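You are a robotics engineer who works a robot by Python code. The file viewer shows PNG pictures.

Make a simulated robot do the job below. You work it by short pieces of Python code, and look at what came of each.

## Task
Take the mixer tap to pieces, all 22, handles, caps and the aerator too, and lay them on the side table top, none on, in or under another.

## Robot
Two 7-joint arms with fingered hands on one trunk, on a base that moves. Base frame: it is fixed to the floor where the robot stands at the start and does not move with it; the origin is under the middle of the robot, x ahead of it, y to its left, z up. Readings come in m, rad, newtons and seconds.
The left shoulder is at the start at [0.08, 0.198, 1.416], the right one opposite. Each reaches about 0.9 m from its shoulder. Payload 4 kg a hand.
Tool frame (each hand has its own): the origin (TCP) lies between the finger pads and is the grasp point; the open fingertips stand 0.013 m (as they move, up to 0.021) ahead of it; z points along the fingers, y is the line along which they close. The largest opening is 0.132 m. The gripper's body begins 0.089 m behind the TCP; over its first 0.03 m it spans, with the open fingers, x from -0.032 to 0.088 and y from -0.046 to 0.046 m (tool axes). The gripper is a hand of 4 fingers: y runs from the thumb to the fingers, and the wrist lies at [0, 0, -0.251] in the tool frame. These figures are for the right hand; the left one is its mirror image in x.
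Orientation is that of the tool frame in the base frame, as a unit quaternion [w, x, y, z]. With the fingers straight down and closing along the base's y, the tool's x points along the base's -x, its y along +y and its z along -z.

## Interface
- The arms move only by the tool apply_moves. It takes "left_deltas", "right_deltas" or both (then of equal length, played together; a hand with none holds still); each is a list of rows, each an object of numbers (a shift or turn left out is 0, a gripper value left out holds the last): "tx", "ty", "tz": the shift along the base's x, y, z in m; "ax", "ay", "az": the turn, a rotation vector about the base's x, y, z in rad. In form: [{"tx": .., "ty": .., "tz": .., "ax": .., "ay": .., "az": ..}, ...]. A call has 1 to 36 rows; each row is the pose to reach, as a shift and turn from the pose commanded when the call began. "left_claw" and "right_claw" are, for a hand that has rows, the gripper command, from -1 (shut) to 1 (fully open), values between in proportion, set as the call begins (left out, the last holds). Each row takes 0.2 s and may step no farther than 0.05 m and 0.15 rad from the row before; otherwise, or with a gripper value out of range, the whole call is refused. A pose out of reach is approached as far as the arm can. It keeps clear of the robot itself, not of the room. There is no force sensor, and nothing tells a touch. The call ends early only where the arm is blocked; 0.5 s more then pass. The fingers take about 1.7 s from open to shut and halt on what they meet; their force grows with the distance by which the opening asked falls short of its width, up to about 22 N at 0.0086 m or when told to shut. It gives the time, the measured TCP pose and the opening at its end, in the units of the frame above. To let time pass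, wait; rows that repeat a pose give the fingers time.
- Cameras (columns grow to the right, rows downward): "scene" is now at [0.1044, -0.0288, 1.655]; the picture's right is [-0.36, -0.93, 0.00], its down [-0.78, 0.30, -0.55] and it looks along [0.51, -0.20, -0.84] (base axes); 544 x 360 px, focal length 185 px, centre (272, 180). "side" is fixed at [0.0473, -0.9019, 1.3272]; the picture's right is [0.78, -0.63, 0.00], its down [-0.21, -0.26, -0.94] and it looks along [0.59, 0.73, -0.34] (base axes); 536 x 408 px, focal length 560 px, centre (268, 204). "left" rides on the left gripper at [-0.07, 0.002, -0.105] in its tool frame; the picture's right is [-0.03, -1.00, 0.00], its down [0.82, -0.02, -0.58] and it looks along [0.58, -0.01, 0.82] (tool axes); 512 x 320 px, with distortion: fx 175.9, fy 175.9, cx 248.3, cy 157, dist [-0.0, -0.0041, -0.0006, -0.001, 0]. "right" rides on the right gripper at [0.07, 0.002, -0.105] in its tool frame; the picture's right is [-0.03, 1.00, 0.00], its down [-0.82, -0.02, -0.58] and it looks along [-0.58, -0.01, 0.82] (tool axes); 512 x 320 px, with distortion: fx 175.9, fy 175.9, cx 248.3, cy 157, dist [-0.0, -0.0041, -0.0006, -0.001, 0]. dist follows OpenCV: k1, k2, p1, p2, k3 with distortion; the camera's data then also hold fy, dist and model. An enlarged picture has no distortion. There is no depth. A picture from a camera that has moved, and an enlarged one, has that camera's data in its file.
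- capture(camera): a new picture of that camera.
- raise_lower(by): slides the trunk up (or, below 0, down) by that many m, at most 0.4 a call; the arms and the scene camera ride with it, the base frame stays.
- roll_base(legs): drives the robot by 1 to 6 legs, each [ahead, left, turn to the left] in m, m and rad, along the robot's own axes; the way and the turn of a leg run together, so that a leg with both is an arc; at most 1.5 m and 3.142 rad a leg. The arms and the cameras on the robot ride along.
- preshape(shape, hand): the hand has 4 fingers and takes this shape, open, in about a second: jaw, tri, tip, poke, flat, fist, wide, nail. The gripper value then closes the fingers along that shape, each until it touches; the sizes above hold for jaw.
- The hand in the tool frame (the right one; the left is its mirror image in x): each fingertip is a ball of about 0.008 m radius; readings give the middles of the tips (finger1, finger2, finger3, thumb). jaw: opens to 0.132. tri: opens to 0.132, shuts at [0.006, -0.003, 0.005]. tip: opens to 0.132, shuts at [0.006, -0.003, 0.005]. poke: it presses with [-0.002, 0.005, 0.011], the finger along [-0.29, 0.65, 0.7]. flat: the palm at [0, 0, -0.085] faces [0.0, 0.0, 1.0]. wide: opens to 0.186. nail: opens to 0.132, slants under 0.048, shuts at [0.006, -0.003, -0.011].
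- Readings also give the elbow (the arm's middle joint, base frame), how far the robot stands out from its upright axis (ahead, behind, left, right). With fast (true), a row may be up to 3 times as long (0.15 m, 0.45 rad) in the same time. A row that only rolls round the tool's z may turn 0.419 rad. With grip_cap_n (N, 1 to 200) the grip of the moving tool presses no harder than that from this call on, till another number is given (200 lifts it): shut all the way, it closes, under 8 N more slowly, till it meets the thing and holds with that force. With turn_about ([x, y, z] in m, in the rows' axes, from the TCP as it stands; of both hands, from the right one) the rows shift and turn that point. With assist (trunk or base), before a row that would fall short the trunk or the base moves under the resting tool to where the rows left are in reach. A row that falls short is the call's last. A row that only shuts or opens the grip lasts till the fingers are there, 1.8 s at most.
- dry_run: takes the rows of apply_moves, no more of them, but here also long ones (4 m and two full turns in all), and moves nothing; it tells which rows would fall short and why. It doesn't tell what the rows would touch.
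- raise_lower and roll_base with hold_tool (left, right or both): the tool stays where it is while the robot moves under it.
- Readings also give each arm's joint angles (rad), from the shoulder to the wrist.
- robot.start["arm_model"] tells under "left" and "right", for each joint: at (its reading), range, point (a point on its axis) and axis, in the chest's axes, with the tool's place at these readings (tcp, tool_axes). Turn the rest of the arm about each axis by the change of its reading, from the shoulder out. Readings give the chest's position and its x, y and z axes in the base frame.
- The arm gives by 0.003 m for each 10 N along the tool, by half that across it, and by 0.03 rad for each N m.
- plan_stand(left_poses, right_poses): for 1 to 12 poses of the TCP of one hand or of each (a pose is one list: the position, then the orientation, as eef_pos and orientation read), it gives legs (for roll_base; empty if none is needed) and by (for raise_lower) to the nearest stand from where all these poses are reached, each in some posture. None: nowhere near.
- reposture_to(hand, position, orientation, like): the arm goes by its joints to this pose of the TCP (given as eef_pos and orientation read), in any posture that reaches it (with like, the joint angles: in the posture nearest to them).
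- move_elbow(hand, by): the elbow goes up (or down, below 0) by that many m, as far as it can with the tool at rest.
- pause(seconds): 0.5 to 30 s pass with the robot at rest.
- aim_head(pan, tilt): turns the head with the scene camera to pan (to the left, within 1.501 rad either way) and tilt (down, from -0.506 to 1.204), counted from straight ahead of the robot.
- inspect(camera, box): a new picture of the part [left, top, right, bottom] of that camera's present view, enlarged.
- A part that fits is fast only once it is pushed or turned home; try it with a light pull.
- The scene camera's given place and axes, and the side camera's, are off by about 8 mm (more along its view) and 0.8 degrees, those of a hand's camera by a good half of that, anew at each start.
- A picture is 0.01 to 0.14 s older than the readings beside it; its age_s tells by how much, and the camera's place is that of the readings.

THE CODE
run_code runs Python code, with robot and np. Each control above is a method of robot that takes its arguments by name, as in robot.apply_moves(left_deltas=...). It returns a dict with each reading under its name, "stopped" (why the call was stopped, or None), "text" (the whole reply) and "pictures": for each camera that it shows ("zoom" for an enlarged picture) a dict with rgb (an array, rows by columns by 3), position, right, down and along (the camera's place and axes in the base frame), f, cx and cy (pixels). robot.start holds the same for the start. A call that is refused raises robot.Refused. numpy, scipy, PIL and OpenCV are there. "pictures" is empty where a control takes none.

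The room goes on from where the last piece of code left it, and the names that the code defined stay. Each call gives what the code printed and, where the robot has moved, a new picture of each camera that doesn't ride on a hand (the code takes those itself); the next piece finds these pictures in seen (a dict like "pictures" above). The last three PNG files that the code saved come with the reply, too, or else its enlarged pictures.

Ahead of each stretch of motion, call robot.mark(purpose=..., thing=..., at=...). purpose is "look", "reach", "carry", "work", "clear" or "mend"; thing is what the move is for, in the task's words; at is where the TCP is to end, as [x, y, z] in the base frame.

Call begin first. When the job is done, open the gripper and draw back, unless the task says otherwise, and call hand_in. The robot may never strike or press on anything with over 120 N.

Request:
begin()

```text
The code runs in /workdir/runs/start0.
t: 0.0
left_eef_pos: [0.6318, 0.0297, 1.1434]
left_orientation: [0.0, 0.0, 1.0, -0.001]
left_gripper_width: 0.1321
left_shape: jaw
left_fingertips: [[-0.018, 0.0738, 0.0046], [0.0176, 0.0744, 0.0052], [0.0178, -0.074, 0.005], [-0.0179, -0.0739, 0.0052]]
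left_joint angles: [-0.293, 0.716, 0.714, 0.572, 2.018, 2.67, -2.402]
left_elbow: [0.35, 0.1159, 1.3027]
right_eef_pos: [0.2877, -0.3578, 0.9868]
right_orientation: [0.0, 0.0, 1.0, 0.0]
right_gripper_width: 0.1318
right_shape: jaw
right_fingertips: [[0.0181, 0.0743, 0.005], [-0.0184, 0.0735, 0.0047], [-0.0178, -0.0737, 0.006], [0.0176, -0.0735, 0.0056]]
right_joint angles: [0.665, -0.717, 0.995, 1.749, 1.965, 2.733, -0.271]
right_elbow: [0.0558, -0.1797, 1.1374]
trunk travel left (down, up): [-0.825, 0.015]
robot x, y, heading: [0.0024, -0.0004, -0.001]
stands out: [0.727, 0.275, 0.281, 0.441]
chest position: [0.0026, -0.001, 1.4157]
chest axes: [[1.0, 0.0, -0.0021], [0.0, 1.0, 0.0007], [0.0021, -0.0007, 1.0]]
head pan, tilt: [-0.372, 0.99]
at 0 s; pictures: scene, side
```

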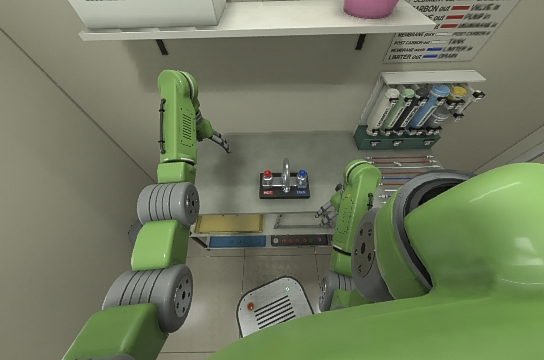

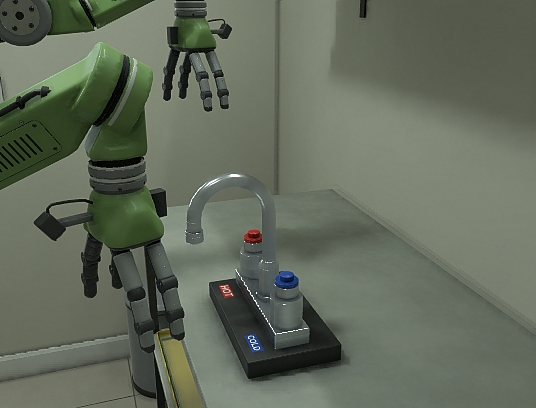

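```python
from PIL import Image
print(robot.start.keys())
print(robot.start['text'] if 'text' in robot.start else '')
print(robot.start['arm_model'])
for k,v in robot.start['pictures'].items():
    print(k,{a:b for a,b in v.items() if a!='rgb'})
r=robot.inspect(camera='scene',box=[240,140,330,210])
Image.fromarray(r['pictures']['zoom']['rgb']).save('a.png')
print(r['text'])
r=robot.inspect(camera='side',box=[160,160,380,390])
Image.fromarray(r['pictures']['zoom']['rgb']).save('b.png')
r=robot.inspect(camera='scene',box=[150,90,460,290])
Image.fromarray(r['pictures']['zoom']['rgb']).save('c.png')
```

```text
dict_keys(['stopped', 'text', 't', 'left_eef_pos', 'left_orientation', 'left_gripper_width', 'left_shape', 'left_fingertips', 'left_joint angles', 'left_elbow', 'right_eef_pos', 'right_orientation', 'right_gripper_width', 'right_shape', 'right_fingertips', 'right_joint angles', 'right_elbow', 'trunk travel left (down, up)', 'robot x, y, heading', 'stands out', 'chest position', 'chest axes', 'head pan, tilt', 'pictures', 'arm_model'])
t: 0.0
left_eef_pos: [0.6318, 0.0297, 1.1434]
left_orientation: [0.0, 0.0, 1.0, -0.001]
left_gripper_width: 0.1321
left_shape: jaw
left_fingertips: [[-0.018, 0.0738, 0.0046], [0.0176, 0.0744, 0.0052], [0.0178, -0.074, 0.005], [-0.0179, -0.0739, 0.0052]]
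left_joint angles: [-0.293, 0.716, 0.714, 0.572, 2.018, 2.67, -2.402]
left_elbow: [0.35, 0.1159, 1.3027]
right_eef_pos: [0.2877, -0.3578, 0.9868]
right_orientation: [0.0, 0.0, 1.0, 0.0]
right_gripper_width: 0.1318
right_shape: jaw
right_fingertips: [[0.0181, 0.0743, 0.005], [-0.0184, 0.0735, 0.0047], [-0.0178, -0.0737, 0.006], [0.0176, -0.0735, 0.0056]]
right_joint angles: [0.665, -0.717, 0.995, 1.749, 1.965, 2.733, -0.271]
right_elbow: [0.0558, -0.1797, 1.1374]
trunk travel left (down, up): [-0.825, 0.015]
robot x, y, heading: [0.0024, -0.0004, -0.001]
stands out: [0.727, 0.275, 0.281, 0.441]
chest position: [0.0026, -0.001, 1.4157]
chest axes: [[1.0, 0.0, -0.0021], [0.0, 1.0, 0.0007], [0.0021, -0.0007, 1.0]]
head pan, tilt: [-0.372, 0.99]
{'left': {'at': [-0.29322, 0.71558, 0.71471, 0.57282, 2.0183, 2.67, -2.40087], 'range': [[-1.8675, 1.8675], [-1.15192, 2.16421], [-0.45379, 1.65806], [0.03491, 2.56563], [-2.86234, 2.86234], [-2.86234, 2.86234], [-3.00197, 3.00197]], 'point': [[0.0768, 0.1987, 0.1002], [0.077, 0.1986, 0.0002], [0.1827, 0.1666, -0.1263], [0.3467, 0.1171, -0.1138], [0.446, 0.0872, -0.1054], [0.6262, 0.0328, -0.0181], [0.6264, 0.0327, -0.0881]], 'axis': [[-0.0021, 0.0007, 1.0], [-0.289, -0.9573, 0.0001], [-0.289, -0.9573, 0.0001], [-0.289, -0.9573, 0.0001], [-0.8684, 0.2621, -0.4209], [-0.6407, 0.5848, 0.4976], [-0.0034, 0.0007, 1.0]], 'slides': [False, False, False, False, False, False, False], 'tcp': [0.6271, 0.0326, -0.2694], 'tool_axes': [[-1.0, 0.0, -0.0034], [0.0, 1.0, -0.0007], [0.0034, -0.0007, -1.0]]}, 'right': {'at': [0.66462, -0.71768, 0.99397, 1.74934, 1.96454, 2.73319, -0.2714], 'range': [[-1.8675, 1.8675], [-1.15192, 2.16421], [-0.45379, 1.65806], [0.03491, 2.56563], [-2.86234, 2.86234], [-2.86234, 2.86234], [-3.00197, 3.00197]], 'point': [[0.0768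, -0.1964, 0.1005], [0.077, -0.1965, 0.0004], [-0.0097, -0.1285, -0.1263], [0.054, -0.1782, -0.2779], [0.1355, -0.2421, -0.2671], [0.282, -0.3569, -0.1756], [0.2823, -0.357, -0.2456]], 'axis': [[0.0021, -0.0007, -1.0], [-0.6167, -0.7872, -0.0007], [-0.6167, -0.7872, -0.0007], [-0.6167, -0.7872, -0.0007], [0.7062, -0.5537, 0.4412], [0.8362, -0.2327, -0.4967], [0.0039, -0.0009, -1.0]], 'slides': [False, False, False, False, False, False, False], 'tcp': [0.283, -0.3572, -0.4269], 'tool_axes': [[-1.0, 0.0002, -0.0039], [0.0002, 1.0, -0.0009], [0.0039, -0.0009, -1.0]]}}
scene {'position': array([ 0.1044, -0.0288,  1.655 ]), 'right': array([-3.629e-01, -9.318e-01,  1.000e-04]), 'down': array([-0.7797,  0.3036, -0.5475]), 'along': array([ 0.5102, -0.1988, -0.8368]), 'f': 185.3, 'cx': 272.0, 'cy': 180.0, 'age_s': 0.021}
right {'position': array([ 0.2187, -0.3561,  1.0905]), 'right': array([2.640e-02, 9.997e-01, 2.000e-04]), 'down': array([ 0.8163, -0.0217,  0.5773]), 'along': array([ 0.5771, -0.015 , -0.8165]), 'f': 175.9, 'cx': 248.3, 'cy': 157.0, 'fy': 175.9, 'dist': array([-0.    , -0.0041, -0.0006, -0.001 ,  0.    ]), 'model': 'radial', 'age_s': 0.041}
left {'position': array([0.7024, 0.0331, 1.2487]), 'right': array([ 2.530e-02, -9.997e-01, -3.000e-04]), 'down': array([-0.8159, -0.0208,  0.5777]), 'along': array([-0.5776, -0.0144, -0.8162]), 'f': 175.9, 'cx': 248.3, 'cy': 157.0, 'fy': 175.9, 'dist': array([-0.    , -0.0041, -0.0006, -0.001 ,  0.    ]), 'model': 'radial', 'age_s': 0.047}
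side {'position': array([ 0.0473, -0.9019,  1.3272]), 'right': array([ 0.7761, -0.6306,  0.    ]), 'down': array([-0.2149, -0.2645, -0.9401]), 'along': array([ 0.5928,  0.7296, -0.3408]), 'f': 560.5, 'cx': 268.0, 'cy': 204.0, 'age_s': 0.024}
5.14 times; it has an f, cx and cy of its own
at 0 s; pictures: a.png, b.png, c.png
```

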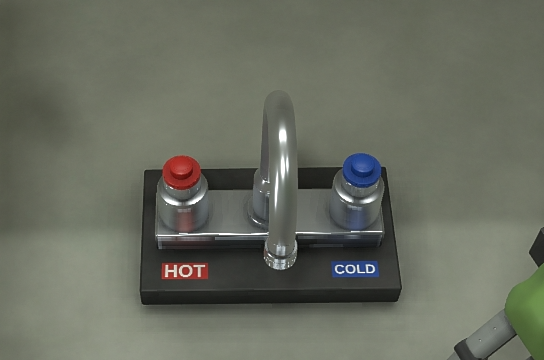

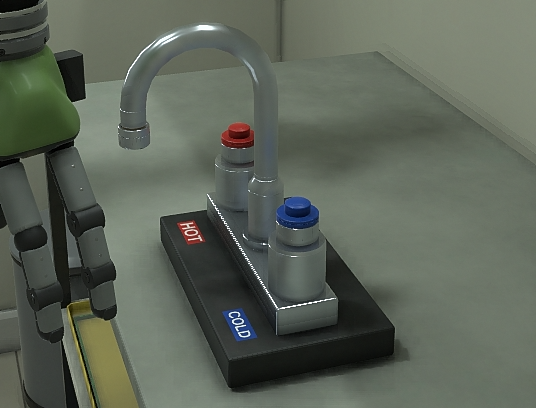

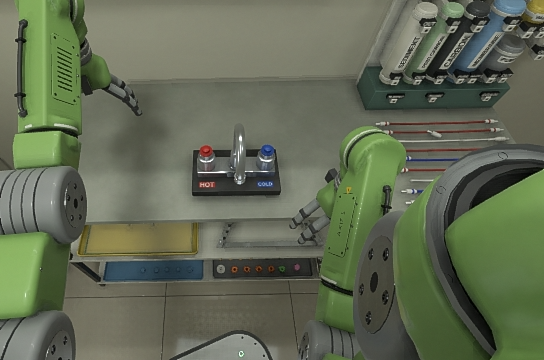

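```python
import cv2
def save(p,n,s=1):
    im=Image.fromarray(p['rgb'])
    if s!=1: im=im.resize((int(im.width*s),int(im.height*s)),Image.LANCZOS)
    im.save(n)
def Z(cam,box):
    return robot.inspect(camera=cam,box=box)['pictures']['zoom']
def C(cam):
    return robot.capture(camera=cam)['pictures'][cam]
pr=C('right');pl=C('left')
save(pr,'a.png',2);save(pl,'b.png',2)
z=Z('side',[230,240,330,335]);save(z,'c.png',2)
```

```text
at 0 s; pictures: a.png, b.png, c.png
```

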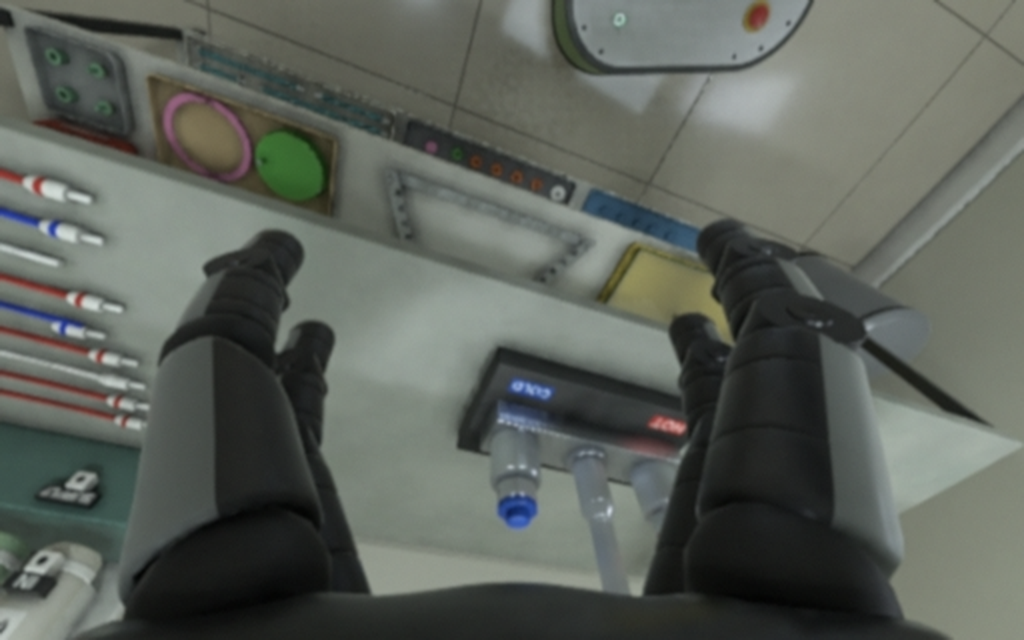

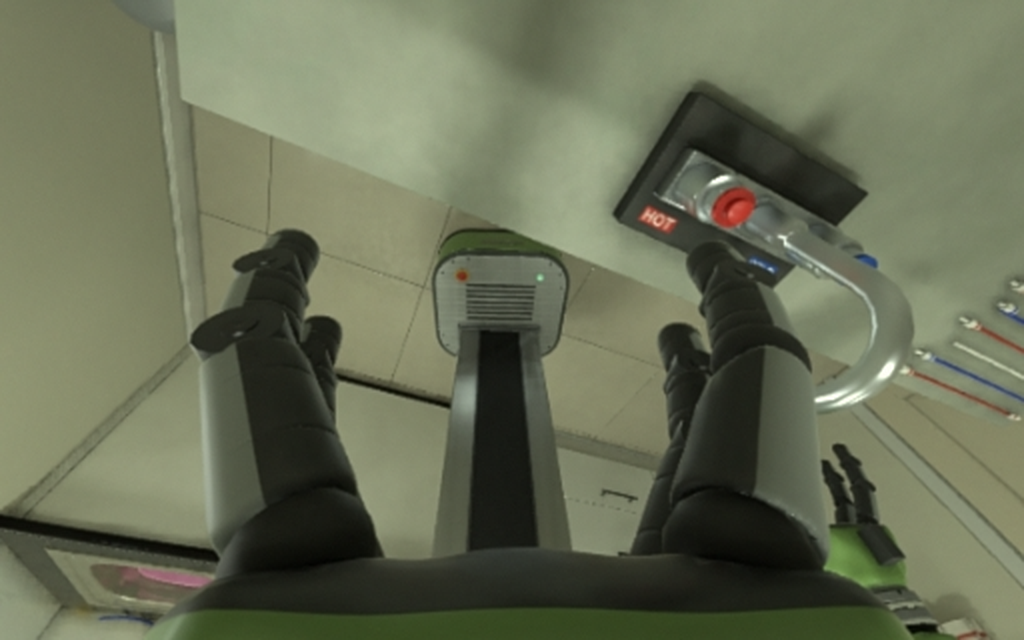

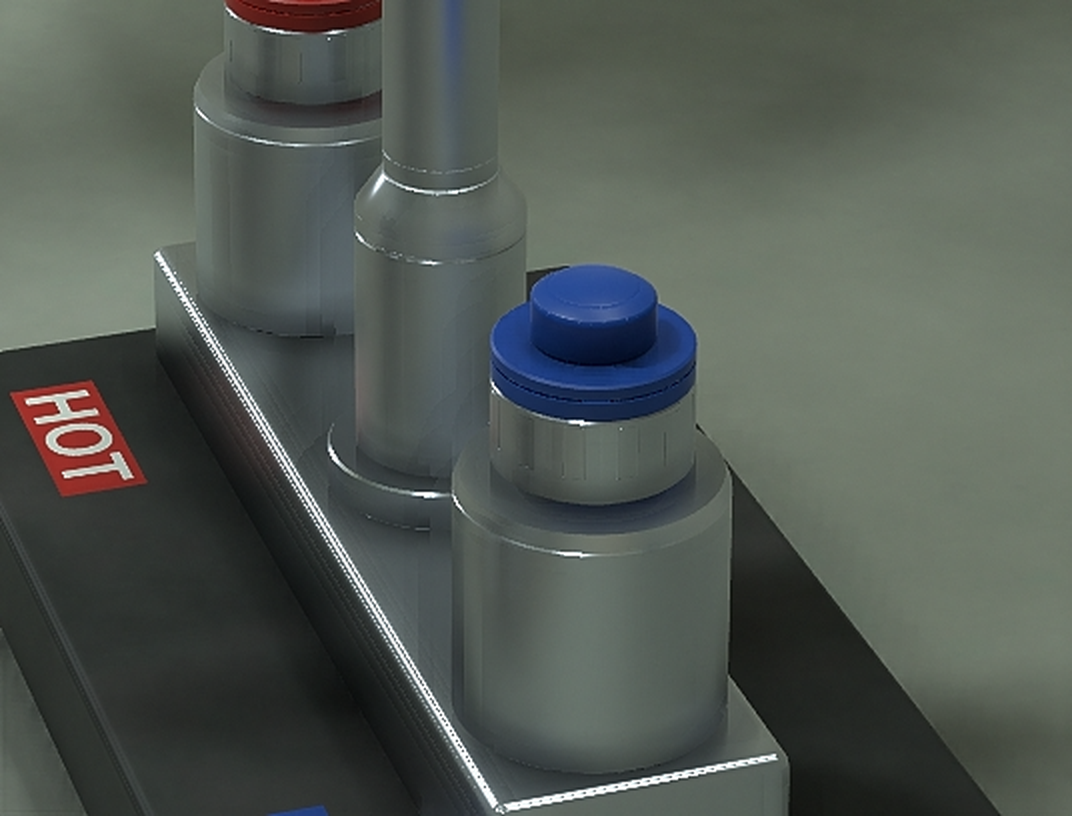

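```python
from scipy.spatial.transform import Rotation as R
def ray(p,u,v):
    x=(u-p['cx'])/p['f']; y=(v-p['cy'])/p.get('fy',p['f'])
    if 'dist' in p and p['dist'] is not None:
        K=np.array([[p['f'],0,p['cx']],[0,p.get('fy',p['f']),p['cy']],[0,0,1]])
        q=cv2.undistortPoints(np.array([[[u,v]]],float),K,np.array(p['dist'],float))[0,0]; x,y=q
    d=np.array(p['along'])+x*np.array(p['right'])+y*np.array(p['down'])
    return np.array(p['position']),d/np.linalg.norm(d)
def tri(*obs):
    A=np.zeros((3,3));b=np.zeros(3);rs=[ray(*o) for o in obs]
    for o,d in rs:
        M=np.eye(3)-np.outer(d,d);A+=M;b+=M@o
    x=np.linalg.solve(A,b)
    return x,[round(float(np.linalg.norm(np.cross(x-o,d))),4) for o,d in rs]
def onz(p,u,v,z):
    o,d=ray(p,u,v);return o+d*(z-o[2])/d[2]
def proj(p,X):
    X=np.array(X)-p['position'];z=X@p['along']
    return np.array([p['cx']+p['f']*(X@p['right'])/z,p['cy']+p.get('fy',p['f'])*(X@p['down'])/z])
np.set_printoptions(precision=4,suppress=True)
z1=Z('scene',[250,150,325,205]);z2=Z('side',[175,165,355,385]);z3=Z('left',[300,30,470,210])
save(z1,'a.png',2);save(z2,'b.png',2);save(z3,'c.png',2)
for z in (z1,z2,z3): print(z['rgb'].shape,z['f'],z['cx'],z['cy'])
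```

```text
(360, 544, 3) 1212.8 170.5 196.4
(408, 536, 3) 1039.4 273.6 72.3
(320, 512, 3) 306.8 18.1 225.8
at 0 s; pictures: a.png, b.png, c.png
```

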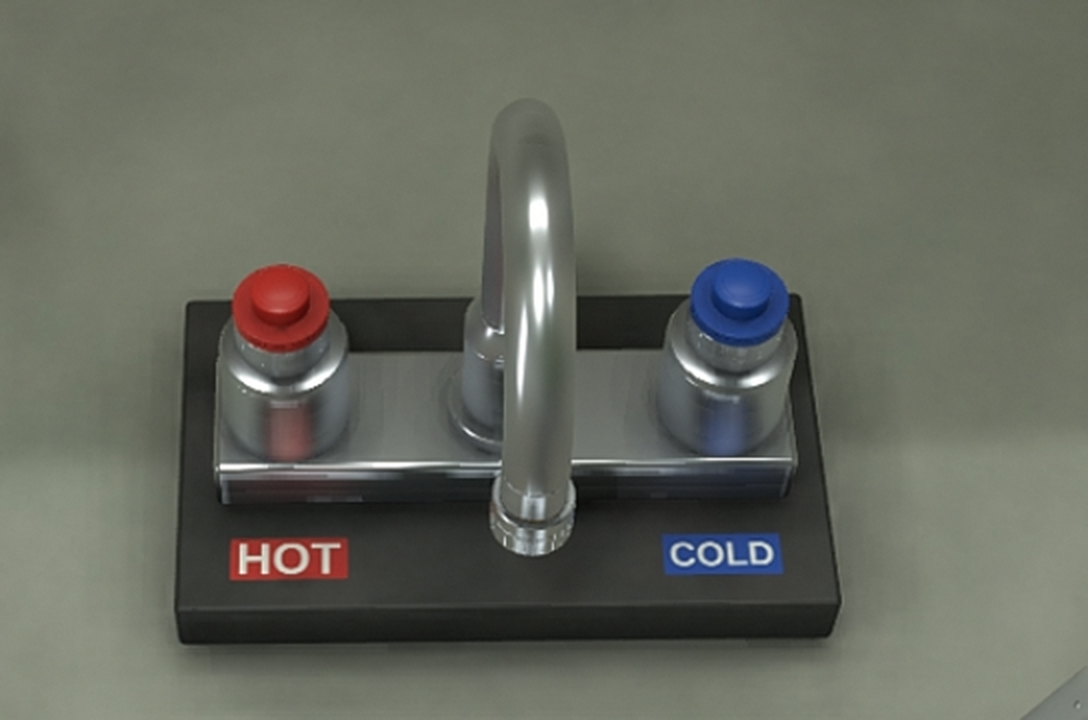

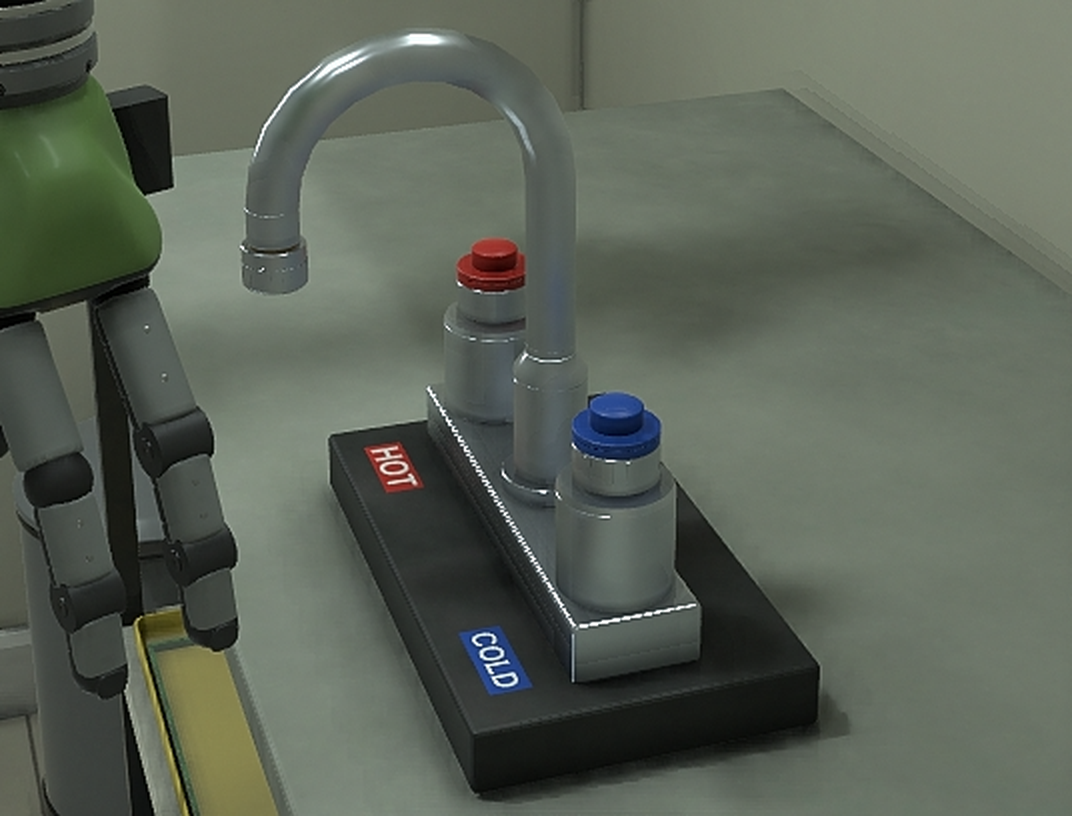

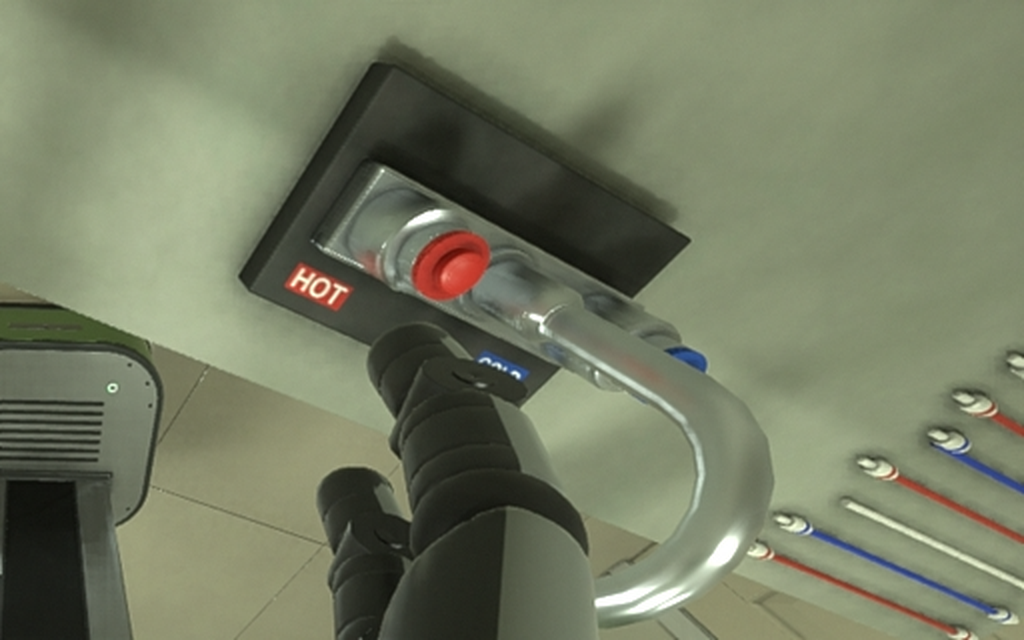

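```python
z4=Z('right',[215,160,355,300]);save(z4,'a.png',2)
def h(p,u,v,s=2): return (p,(u+.5)/s-.5,(v+.5)/s-.5)
print('red top',tri(h(z1,279,288),h(z2,494,247),h(z3,461,272)))
print('blue top',tri(h(z1,741,282),h(z2,616,404)))
print('base FL top',tri(h(z1,175,607),h(z2,329,437),h(z3,250,289)))
print('base FR top',tri(h(z1,841,600),h(z2,473,736)))
print('base BR top',tri(h(z1,802,295),h(z2,820,665),h(z3,690,240)))
print('base BL top',tri(h(z1,187,302),h(z3,387,66)))
print('base FR bot',tri(h(z1,835,636),h(z2,476,793)))
print('body FR top',tri(h(z1,795,459),h(z2,575,627)))
print('body FL top',tri(h(z1,217,466),h(z2,429,387),h(z3,322,248)))
print('aer',tri(h(z1,533,525),h(z2,274,283)))
```

```text
red top (array([ 0.5965, -0.1886,  0.943 ]), [0.0083, 0.0068, 0.0068])
blue top (array([ 0.5293, -0.348 ,  0.9509]), [0.0028, 0.0028])
base FL top (array([ 0.5442, -0.123 ,  0.8339]), [0.0089, 0.0068, 0.0077])
base FR top (array([ 0.4452, -0.3645,  0.8441]), [0.002, 0.002])
base BR top (array([ 0.5874, -0.4132,  0.8342]), [0.0093, 0.0066, 0.0075])
base BL top (array([ 0.6849, -0.1823,  0.8105]), [0.0028, 0.0028])
base FR bot (array([ 0.4439, -0.3659,  0.8186]), [0.0032, 0.0032])
body FR top (array([ 0.4944, -0.3653,  0.8722]), [0.0026, 0.0026])
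body FL top (array([ 0.5823, -0.154 ,  0.861 ]), [0.0098, 0.0068, 0.0078])
aer (array([ 0.4478, -0.2281,  0.9843]), [0.0032, 0.0032])
at 0 s; pictures: a.png
```

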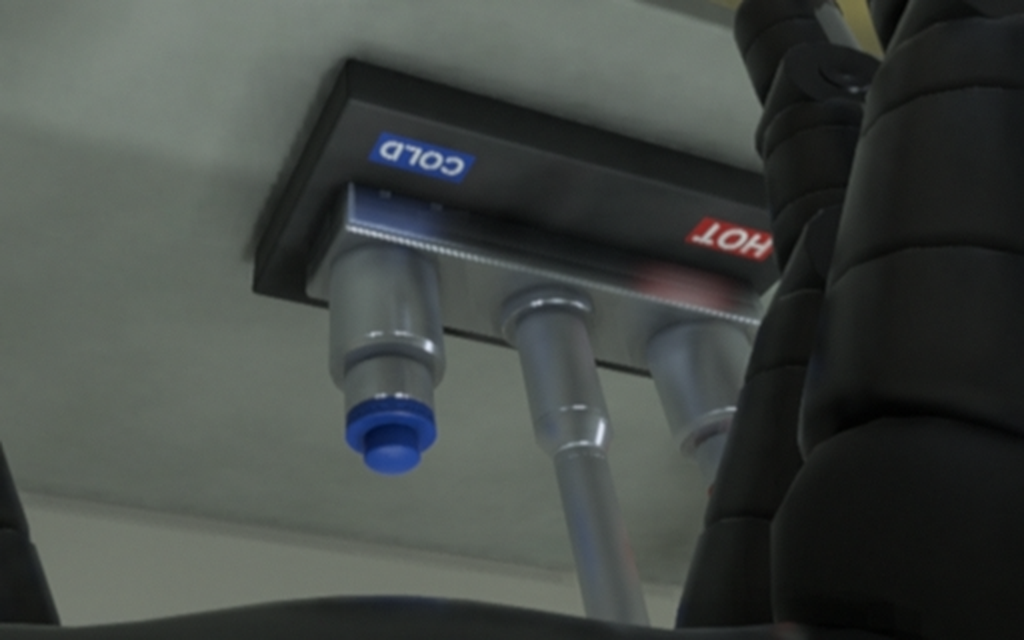

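```python
save(Z('left',[0,150,256,320]),'a.png',2);save(Z('left',[200,150,512,320]),'b.png',2);save(C('scene'),'c.png',2)
```

```text
at 0 s; pictures: a.png, b.png, c.png
```

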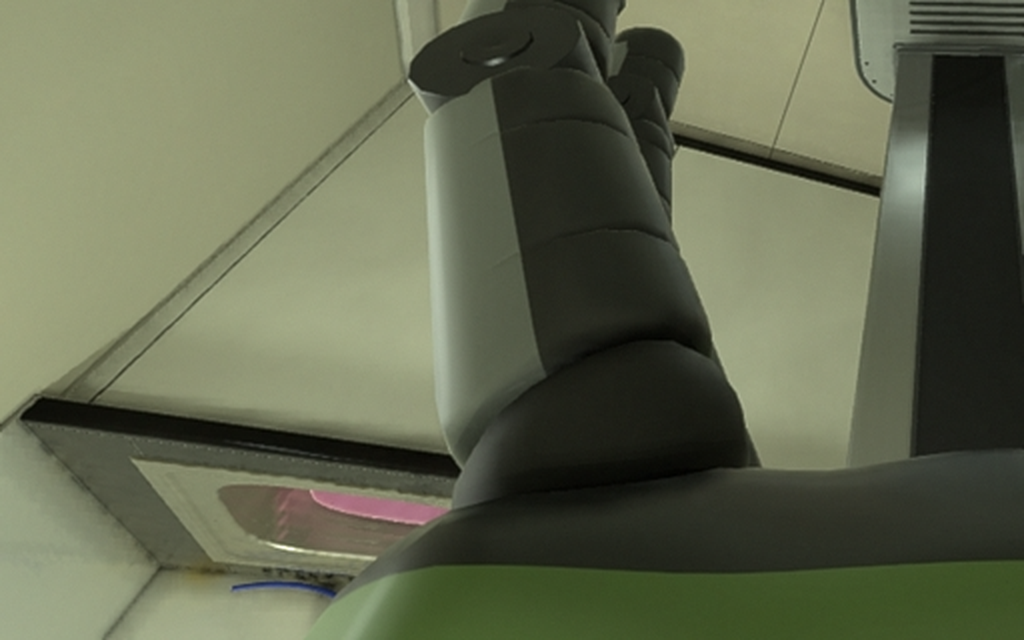

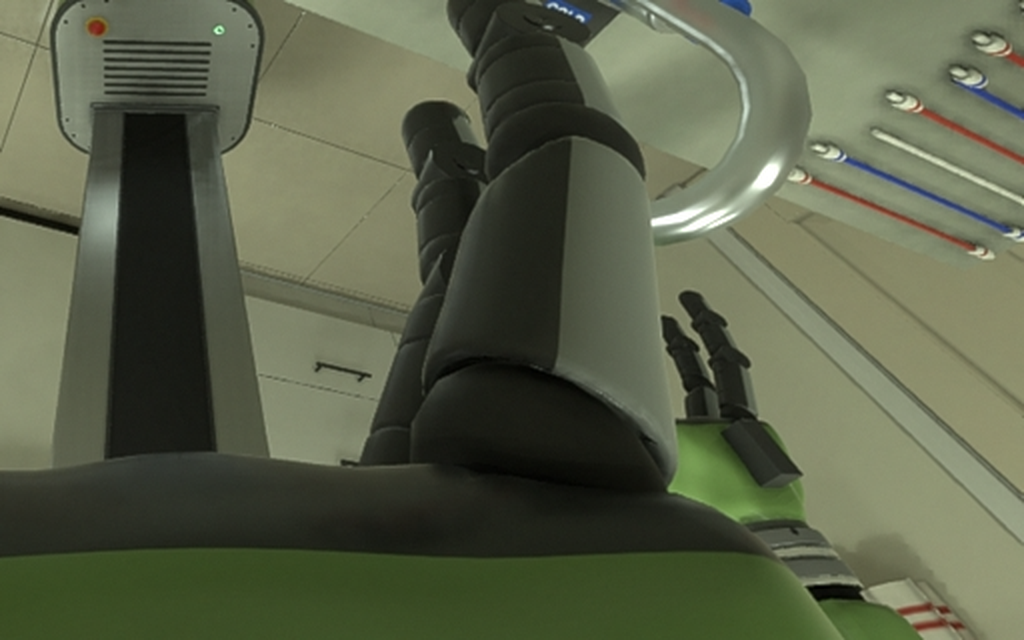

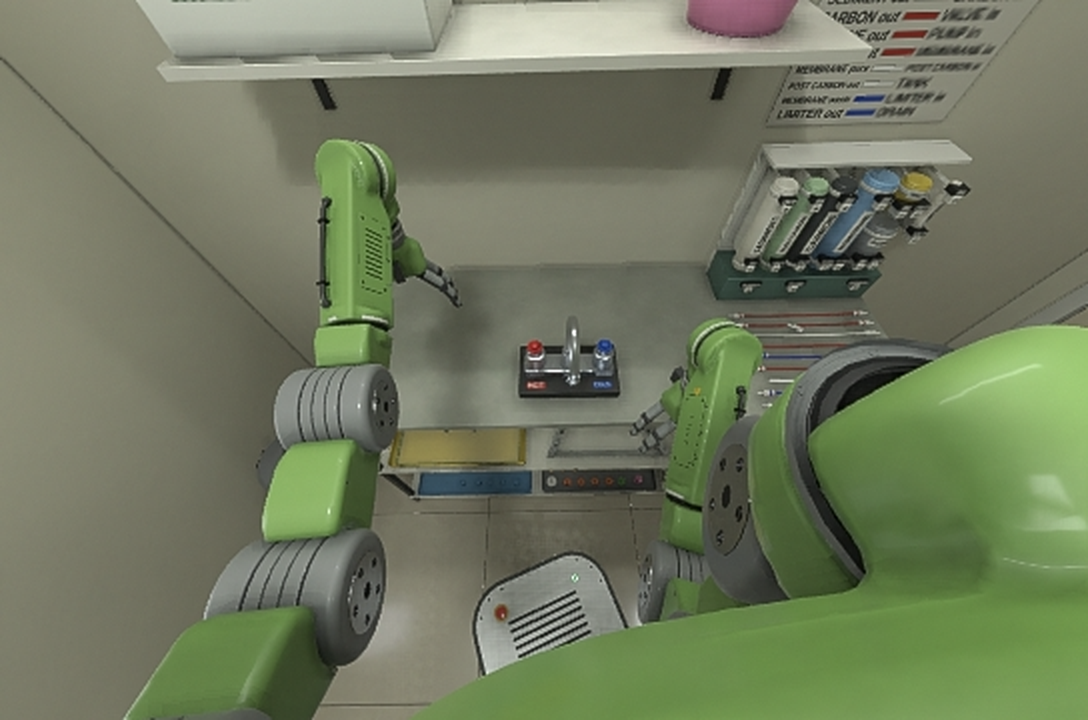

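```python
def rot(q): return R.from_quat([q[1],q[2],q[3],q[0]])
def quat(r):
    q=r.as_quat();return [q[3],q[0],q[1],q[2]]
S=dict(robot.start)
def tips(hd,s=None):
    s=s or S
    return np.array(s[hd+'_eef_pos'])+rot(s[hd+'_orientation']).apply(np.array(s[hd+'_fingertips']))
def draw(p,name,pts=(),s=2,rad=None,lines=()):
    im=cv2.resize(p['rgb'],None,fx=s,fy=s,interpolation=cv2.INTER_CUBIC).copy()
    for X in pts:
        u=(proj(p,X)+.5)*s-.5
        if not np.all(np.abs(u)<1e4): continue
        c=tuple(int(round(a*16)) for a in u)
        cv2.circle(im,c,24,(255,0,255),-1,cv2.LINE_AA,4)
        if rad: cv2.circle(im,c,int(16*s*p['f']*rad/((np.array(X)-p['position'])@p['along'])),(255,255,0),1,cv2.LINE_AA,4)
    for L in lines:
        U=np.array([(proj(p,X)+.5)*s-.5 for X in L])
        cv2.polylines(im,[np.round(U*16).astype(np.int32)],False,(255,255,0),1,cv2.LINE_AA,4)
    Image.fromarray(im).save(name)
T=np.vstack([tips('left'),tips('right')])
z5=Z('side',[70,250,200,365]);draw(z5,'a.png',T,rad=.008)
z6=Z('side',[150,50,250,125]);draw(z6,'b.png',T,rad=.008)
z7=Z('scene',[300,180,370,235]);draw(z7,'c.png',T,rad=.008)
```

```text
at 0 s; pictures: a.png, b.png, c.png
```

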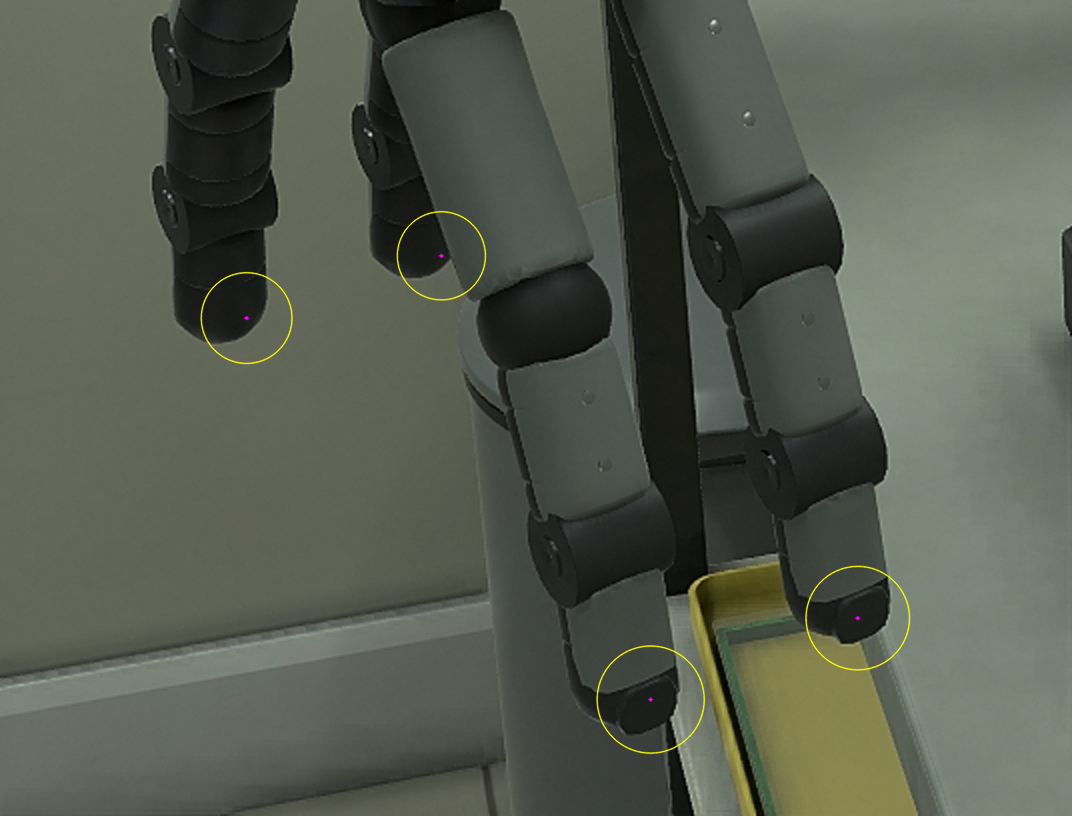

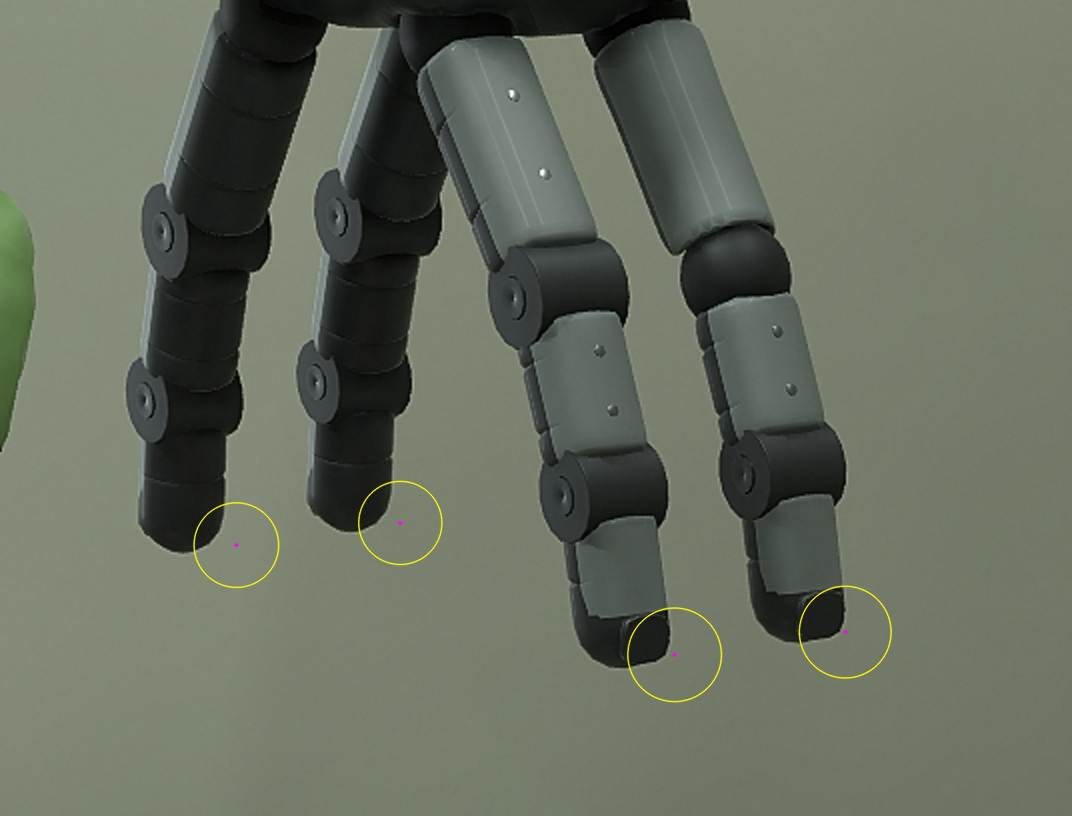

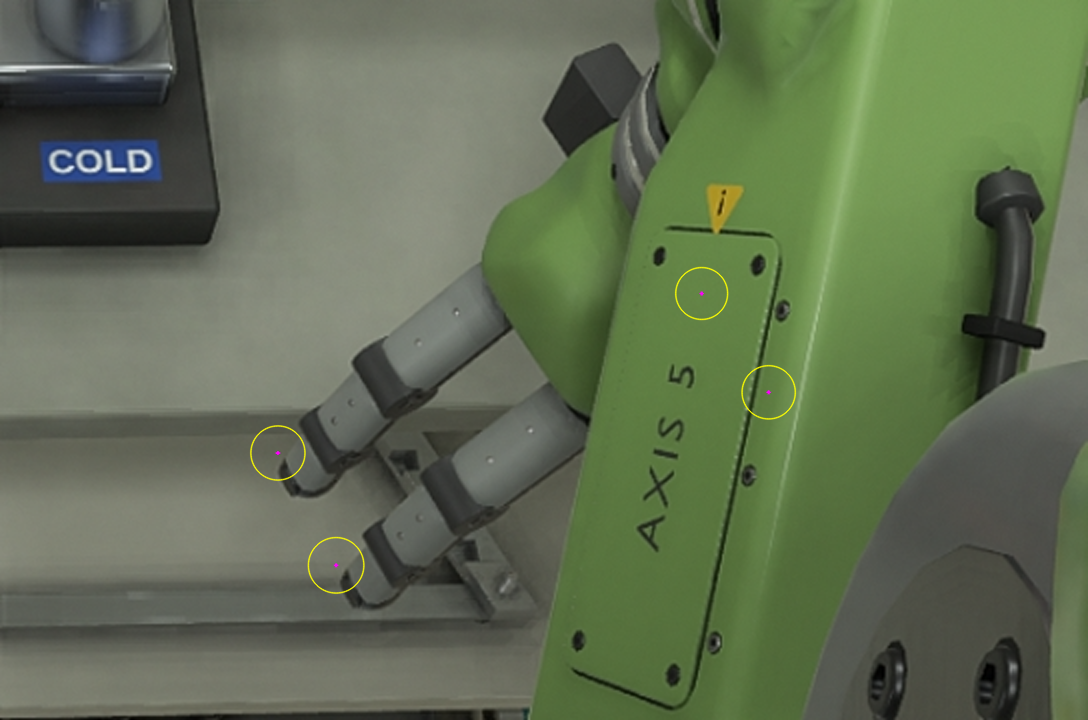

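```python
z8=Z('scene',[195,120,255,165]);draw(z8,'a.png',T,rad=.008)
z9=Z('left',[100,80,400,230]);draw(z9,'b.png',tips('left'),rad=.008)
z10=Z('right',[100,80,400,230]);draw(z10,'c.png',tips('right'),rad=.008)
for z,TT in((z5,T),(z6,T),(z7,T),(z8,T),(z9,T[:4]),(z10,T[4:])): print([np.round((proj(z,X)+.5)*2-.5) for X in TT])
```

```text
[array([  907., -1077.]), array([  799., -1062.]), array([1089., -990.]), array([ 1202., -1005.]), array([246., 318.]), array([441., 255.]), array([857., 618.]), array([650., 699.])]
[array([400., 522.]), array([236., 545.]), array([674., 654.]), array([845., 632.]), array([-599., 2629.]), array([-305., 2535.]), array([ 324., 3083.]), array([  11., 3206.])]
[array([-1419.,  -363.]), array([-1405.,  -269.]), array([-875., -416.]), array([-904., -499.]), array([336., 565.]), array([277., 453.]), array([701., 293.]), array([768., 392.])]
[array([-96., 517.]), array([-78., 631.]), array([569., 452.]), array([534., 350.]), array([2049., 1650.]), array([1978., 1513.]), array([2496., 1318.]), array([2578., 1439.])]
[array([145., 215.]), array([193., 355.]), array([822., 369.]), array([879., 232.])]
[array([883., 210.]), array([826., 358.]), array([194., 365.]), array([137., 229.])]
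at 0 s; pictures: a.png, b.png, c.png
```

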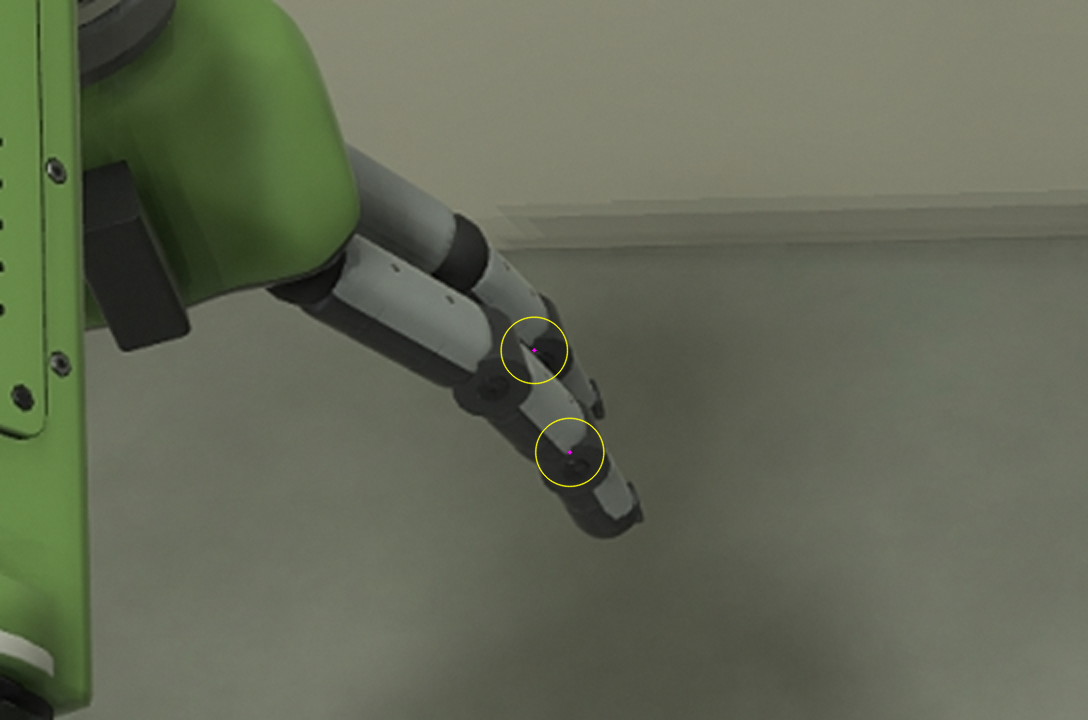

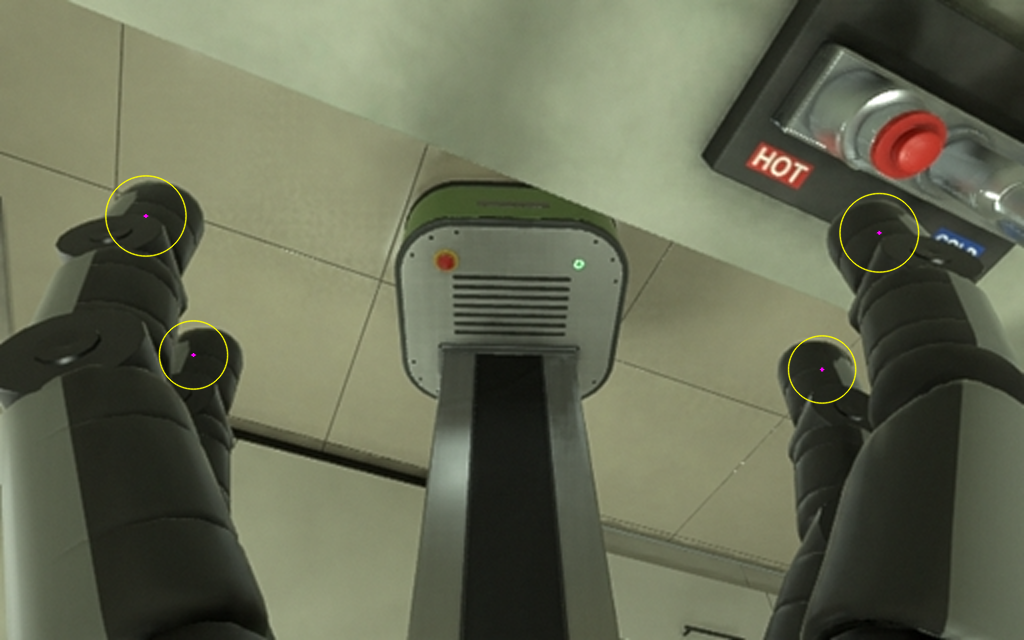

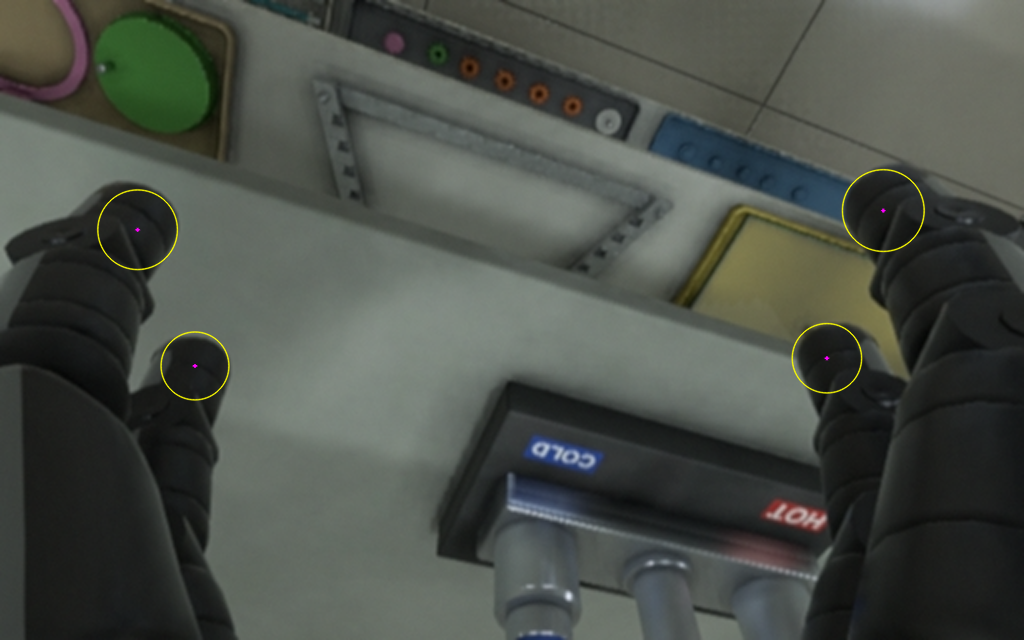

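```python
from scipy.optimize import least_squares
CAMS=['scene','side','left','right']
CAL={c:np.zeros(6) for c in CAMS}
def corr(p,cam,e=None):
    e=CAL[cam] if e is None else e
    M=np.array([p['right'],p['down'],p['along']]).T
    U,_,Vt=np.linalg.svd(M);M=U@Vt
    q=dict(p);q['position']=np.array(p['position'])+M@e[:3]
    M2=M@R.from_rotvec(e[3:]).as_matrix()
    q['right'],q['down'],q['along']=M2[:,0],M2[:,1],M2[:,2]
    return q
OBS=[]  # cam,pic,u,v,target(known xyz or name),sigma px
def ob(cam,p,u,v,t,sg=2,s=2): OBS.append((cam,{k:w for k,w in p.items() if k!='rgb'},(u+.5)/s-.5,(v+.5)/s-.5,t,sg/s))
for (u,v),X in zip([(220,299),(415,235),(835,592),(620,672)],T[4:]): ob('side',z5,u,v,X,6)
for (u,v),X in zip([(350,490),(182,510),(620,620),(797,596)],T[:4]): ob('side',z6,u,v,X,6)
ob('scene',z7,368,581,T[4],4);ob('scene',z7,307,470,T[5],4);ob('scene',z8,604,504,T[2],4);ob('scene',z8,571,400,T[3],8)
for (u,v),X in zip([(162,220),(207,360),(813,373),(868,239)],T[:4]): ob('left',z9,u,v,X,5)
for (u,v),X in zip([(884,206),(830,356),(193,368),(134,222)],T[4:]): ob('right',z10,u,v,X,5)
# tap model: frame at spout axis; a toward the back, b toward hot (left)
G0=dict(x=.56,y=-.27,yaw=-.39,zt=.81,zb=.835,zbody=.86,zcap=.945,hs=.085,bw=.13,bf=-.07,bb=.07,mw=.113,md=.027,za=.98,ra=-.12)
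def TP(G,a,b,z):
    c,s=np.cos(G['yaw']),np.sin(G['yaw']);return np.array([G['x']+c*a-s*b,G['y']+s*a+c*b,z])
MP=dict(red=lambda G:TP(G,0,G['hs'],G['zcap']),blue=lambda G:TP(G,0,-G['hs'],G['zcap']),
 FL=lambda G:TP(G,G['bf'],G['bw'],G['zb']),FR=lambda G:TP(G,G['bf'],-G['bw'],G['zb']),
 BL=lambda G:TP(G,G['bb'],G['bw'],G['zb']),BR=lambda G:TP(G,G['bb'],-G['bw'],G['zb']),
 FRb=lambda G:TP(G,G['bf'],-G['bw'],G['zt']),FLb=lambda G:TP(G,G['bf'],G['bw'],G['zt']),BRb=lambda G:TP(G,G['bb'],-G['bw'],G['zt']),
 mFR=lambda G:TP(G,-G['md'],-G['mw'],G['zbody']),mFL=lambda G:TP(G,-G['md'],G['mw'],G['zbody']),mBR=lambda G:TP(G,G['md'],-G['mw'],G['zbody']),mBL=lambda G:TP(G,G['md'],G['mw'],G['zbody']),
 aer=lambda G:TP(G,G['ra'],0,G['za']))
for n,u,v in [('red',279,288),('blue',741,282),('FL',175,607),('FR',841,600),('BR',802,295),('BL',187,302),('FRb',835,636),('FLb',179,643),('mFR',795,459),('mFL',217,466),('aer',533,527)]: ob('scene',z1,u,v,n,3)
for n,u,v in [('red',494,248),('blue',616,405),('FL',329,437),('FR',473,736),('BR',820,665),('FRb',475,794),('BRb',817,724),('mFR',575,627),('mFL',429,387),('mBR',699,603),('aer',274,281)]: ob('side',z2,u,v,n,3)
for n,u,v in [('red',461,272),('FL',250,289),('BR',690,240),('BL',387,66),('mFL',322,248),('mBL',382,167)]: ob('left',z3,u,v,n,3)
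for n,u,v in [('blue',392,457),('FR',350,100),('FRb',349,59),('BR',254,292),('mFR',350,228)]: ob('right',z4,u,v,n,3)
G=dict(G0)
def solve(verbose=True):
    global G
    keys=list(G)
    def f(x):
        g=dict(zip(keys,x[24:]));res=[]
        for cam,p,u,v,t,sg in OBS:
            i=CAMS.index(cam);q=corr(p,cam,x[6*i:6*i+6])
            X=MP[t](g) if isinstance(t,str) else t
            res+=list((proj(q,X)-[u,v])/sg)
        for i,c in enumerate(CAMS):
            k=1 if i<2 else .55
            res+=list(x[6*i:6*i+3]/(k*np.array([.006,.006,.01])))+list(x[6*i+3:6*i+6]/(k*.01))
        res+=list((x[24:]-np.array([G[k] for k in keys]))/1.0)
        return np.array(res)
    r=least_squares(f,np.r_[np.concatenate([CAL[c] for c in CAMS]),[G[k] for k in keys]],x_scale=.01,loss='soft_l1')
    for i,c in enumerate(CAMS): CAL[c]=r.x[6*i:6*i+6]
    G=dict(zip(keys,r.x[24:]));sd=np.sqrt(np.diag(np.linalg.inv(r.jac.T@r.jac)))
    if verbose:
        print(CAL);print({k:(round(float(G[k]),4),round(float(s),4)) for k,s in zip(keys,sd[24:])})
        e=r.fun[:2*len(OBS)].reshape(-1,2);print('rms',e.std())
        for o,ee in zip(OBS,e):
            if np.abs(ee).max()>1.5: print(o[0],o[4],ee)
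solve()
print(MP['red'](G),MP['blue'](G),MP['aer'](G))
```

```text
{'scene': array([ 0.0019, -0.0067, -0.0058,  0.002 , -0.0141,  0.0139]), 'side': array([-0.0005,  0.0021,  0.0002, -0.0037,  0.008 ,  0.0038]), 'left': array([-0.0013, -0.0008, -0.0048, -0.0014,  0.0044,  0.0029]), 'right': array([ 0.0002,  0.0019,  0.0011,  0.0134, -0.0014,  0.0002])}
{'x': (0.5732, 0.0011), 'y': (-0.2672, 0.0008), 'yaw': (-0.3731, 0.0031), 'zt': (0.8044, 0.0016), 'zb': (0.8322, 0.0015), 'zbody': (0.8605, 0.0013), 'zcap': (0.9414, 0.0011), 'hs': (0.0847, 0.0007), 'bw': (0.1291, 0.0005), 'bf': (-0.0737, 0.0008), 'bb': (0.0726, 0.001), 'mw': (0.1119, 0.0007), 'md': (0.0264, 0.0006), 'za': (0.9763, 0.0016), 'ra': (-0.1216, 0.0016)}
rms 0.4444924842127103
[ 0.604  -0.1883  0.9414] [ 0.5423 -0.346   0.9414] [ 0.46   -0.2228  0.9763]
at 0 s; pictures: none, as the robot has not moved
```

```python
def Zc(cam,box): return corr(Z(cam,box),cam)
def Cc(cam): return corr(C(cam),cam)
def circ(c,r,n=60):
    t=np.linspace(0,2*np.pi,n);return np.array(c)+np.c_[r*np.cos(t),r*np.sin(t),0*t]
def around(cam,X,half):
    p=Cc(cam);u=proj(p,X);d=(np.array(X)-p['position'])@p['along'];w=p['f']*half/d
    H,W=p['rgb'].shape[:2]
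    b=[max(0,u[0]-w),max(0,u[1]-w*H/W),min(W,u[0]+w),min(H,u[1]+w*H/W)]
    return Zc(cam,[float(round(a,1)) for a in b])
def ruler(p,name,xy,z0,z1,s=2,step=.005):
    # heights on the axis' silhouette plane
    im=cv2.resize(p['rgb'],None,fx=s,fy=s,interpolation=cv2.INTER_CUBIC).copy()
    rt=np.cross(np.r_[np.array(xy)-p['position'][:2],0],[0,0,1]);rt/=np.linalg.norm(rt)
    for z in np.arange(z0,z1+1e-6,step):
        for k in np.arange(-.03,.0301,.005):
            u=(proj(p,np.r_[xy,z]+rt*k)+.5)*s-.5
            cv2.circle(im,tuple(int(a*16) for a in u),20 if abs(k)>1e-6 else 36,(255,255,0),-1,cv2.LINE_AA,4)
        cv2.putText(im,'%.3f'%z,(int(u[0])+6,int(u[1])+4),0,.45,(255,255,0),1,cv2.LINE_AA)
    Image.fromarray(im).save(name)
HOT=TP(G,0,G['hs'],0)[:2];COLD=TP(G,0,-G['hs'],0)[:2];MID=TP(G,0,0,0)[:2]
p=around('side',np.r_[COLD,.905],.065);ruler(p,'a.png',COLD,.86,.95)
p=around('side',np.r_[MID,.90],.075);ruler(p,'b.png',MID,.86,.95)
AER=MP['aer'](G)
p=around('side',AER+[0,0,.015],.06);ruler(p,'c.png',AER[:2],.965,1.02)
```

```text
at 0 s; pictures: a.png, b.png, c.png
```

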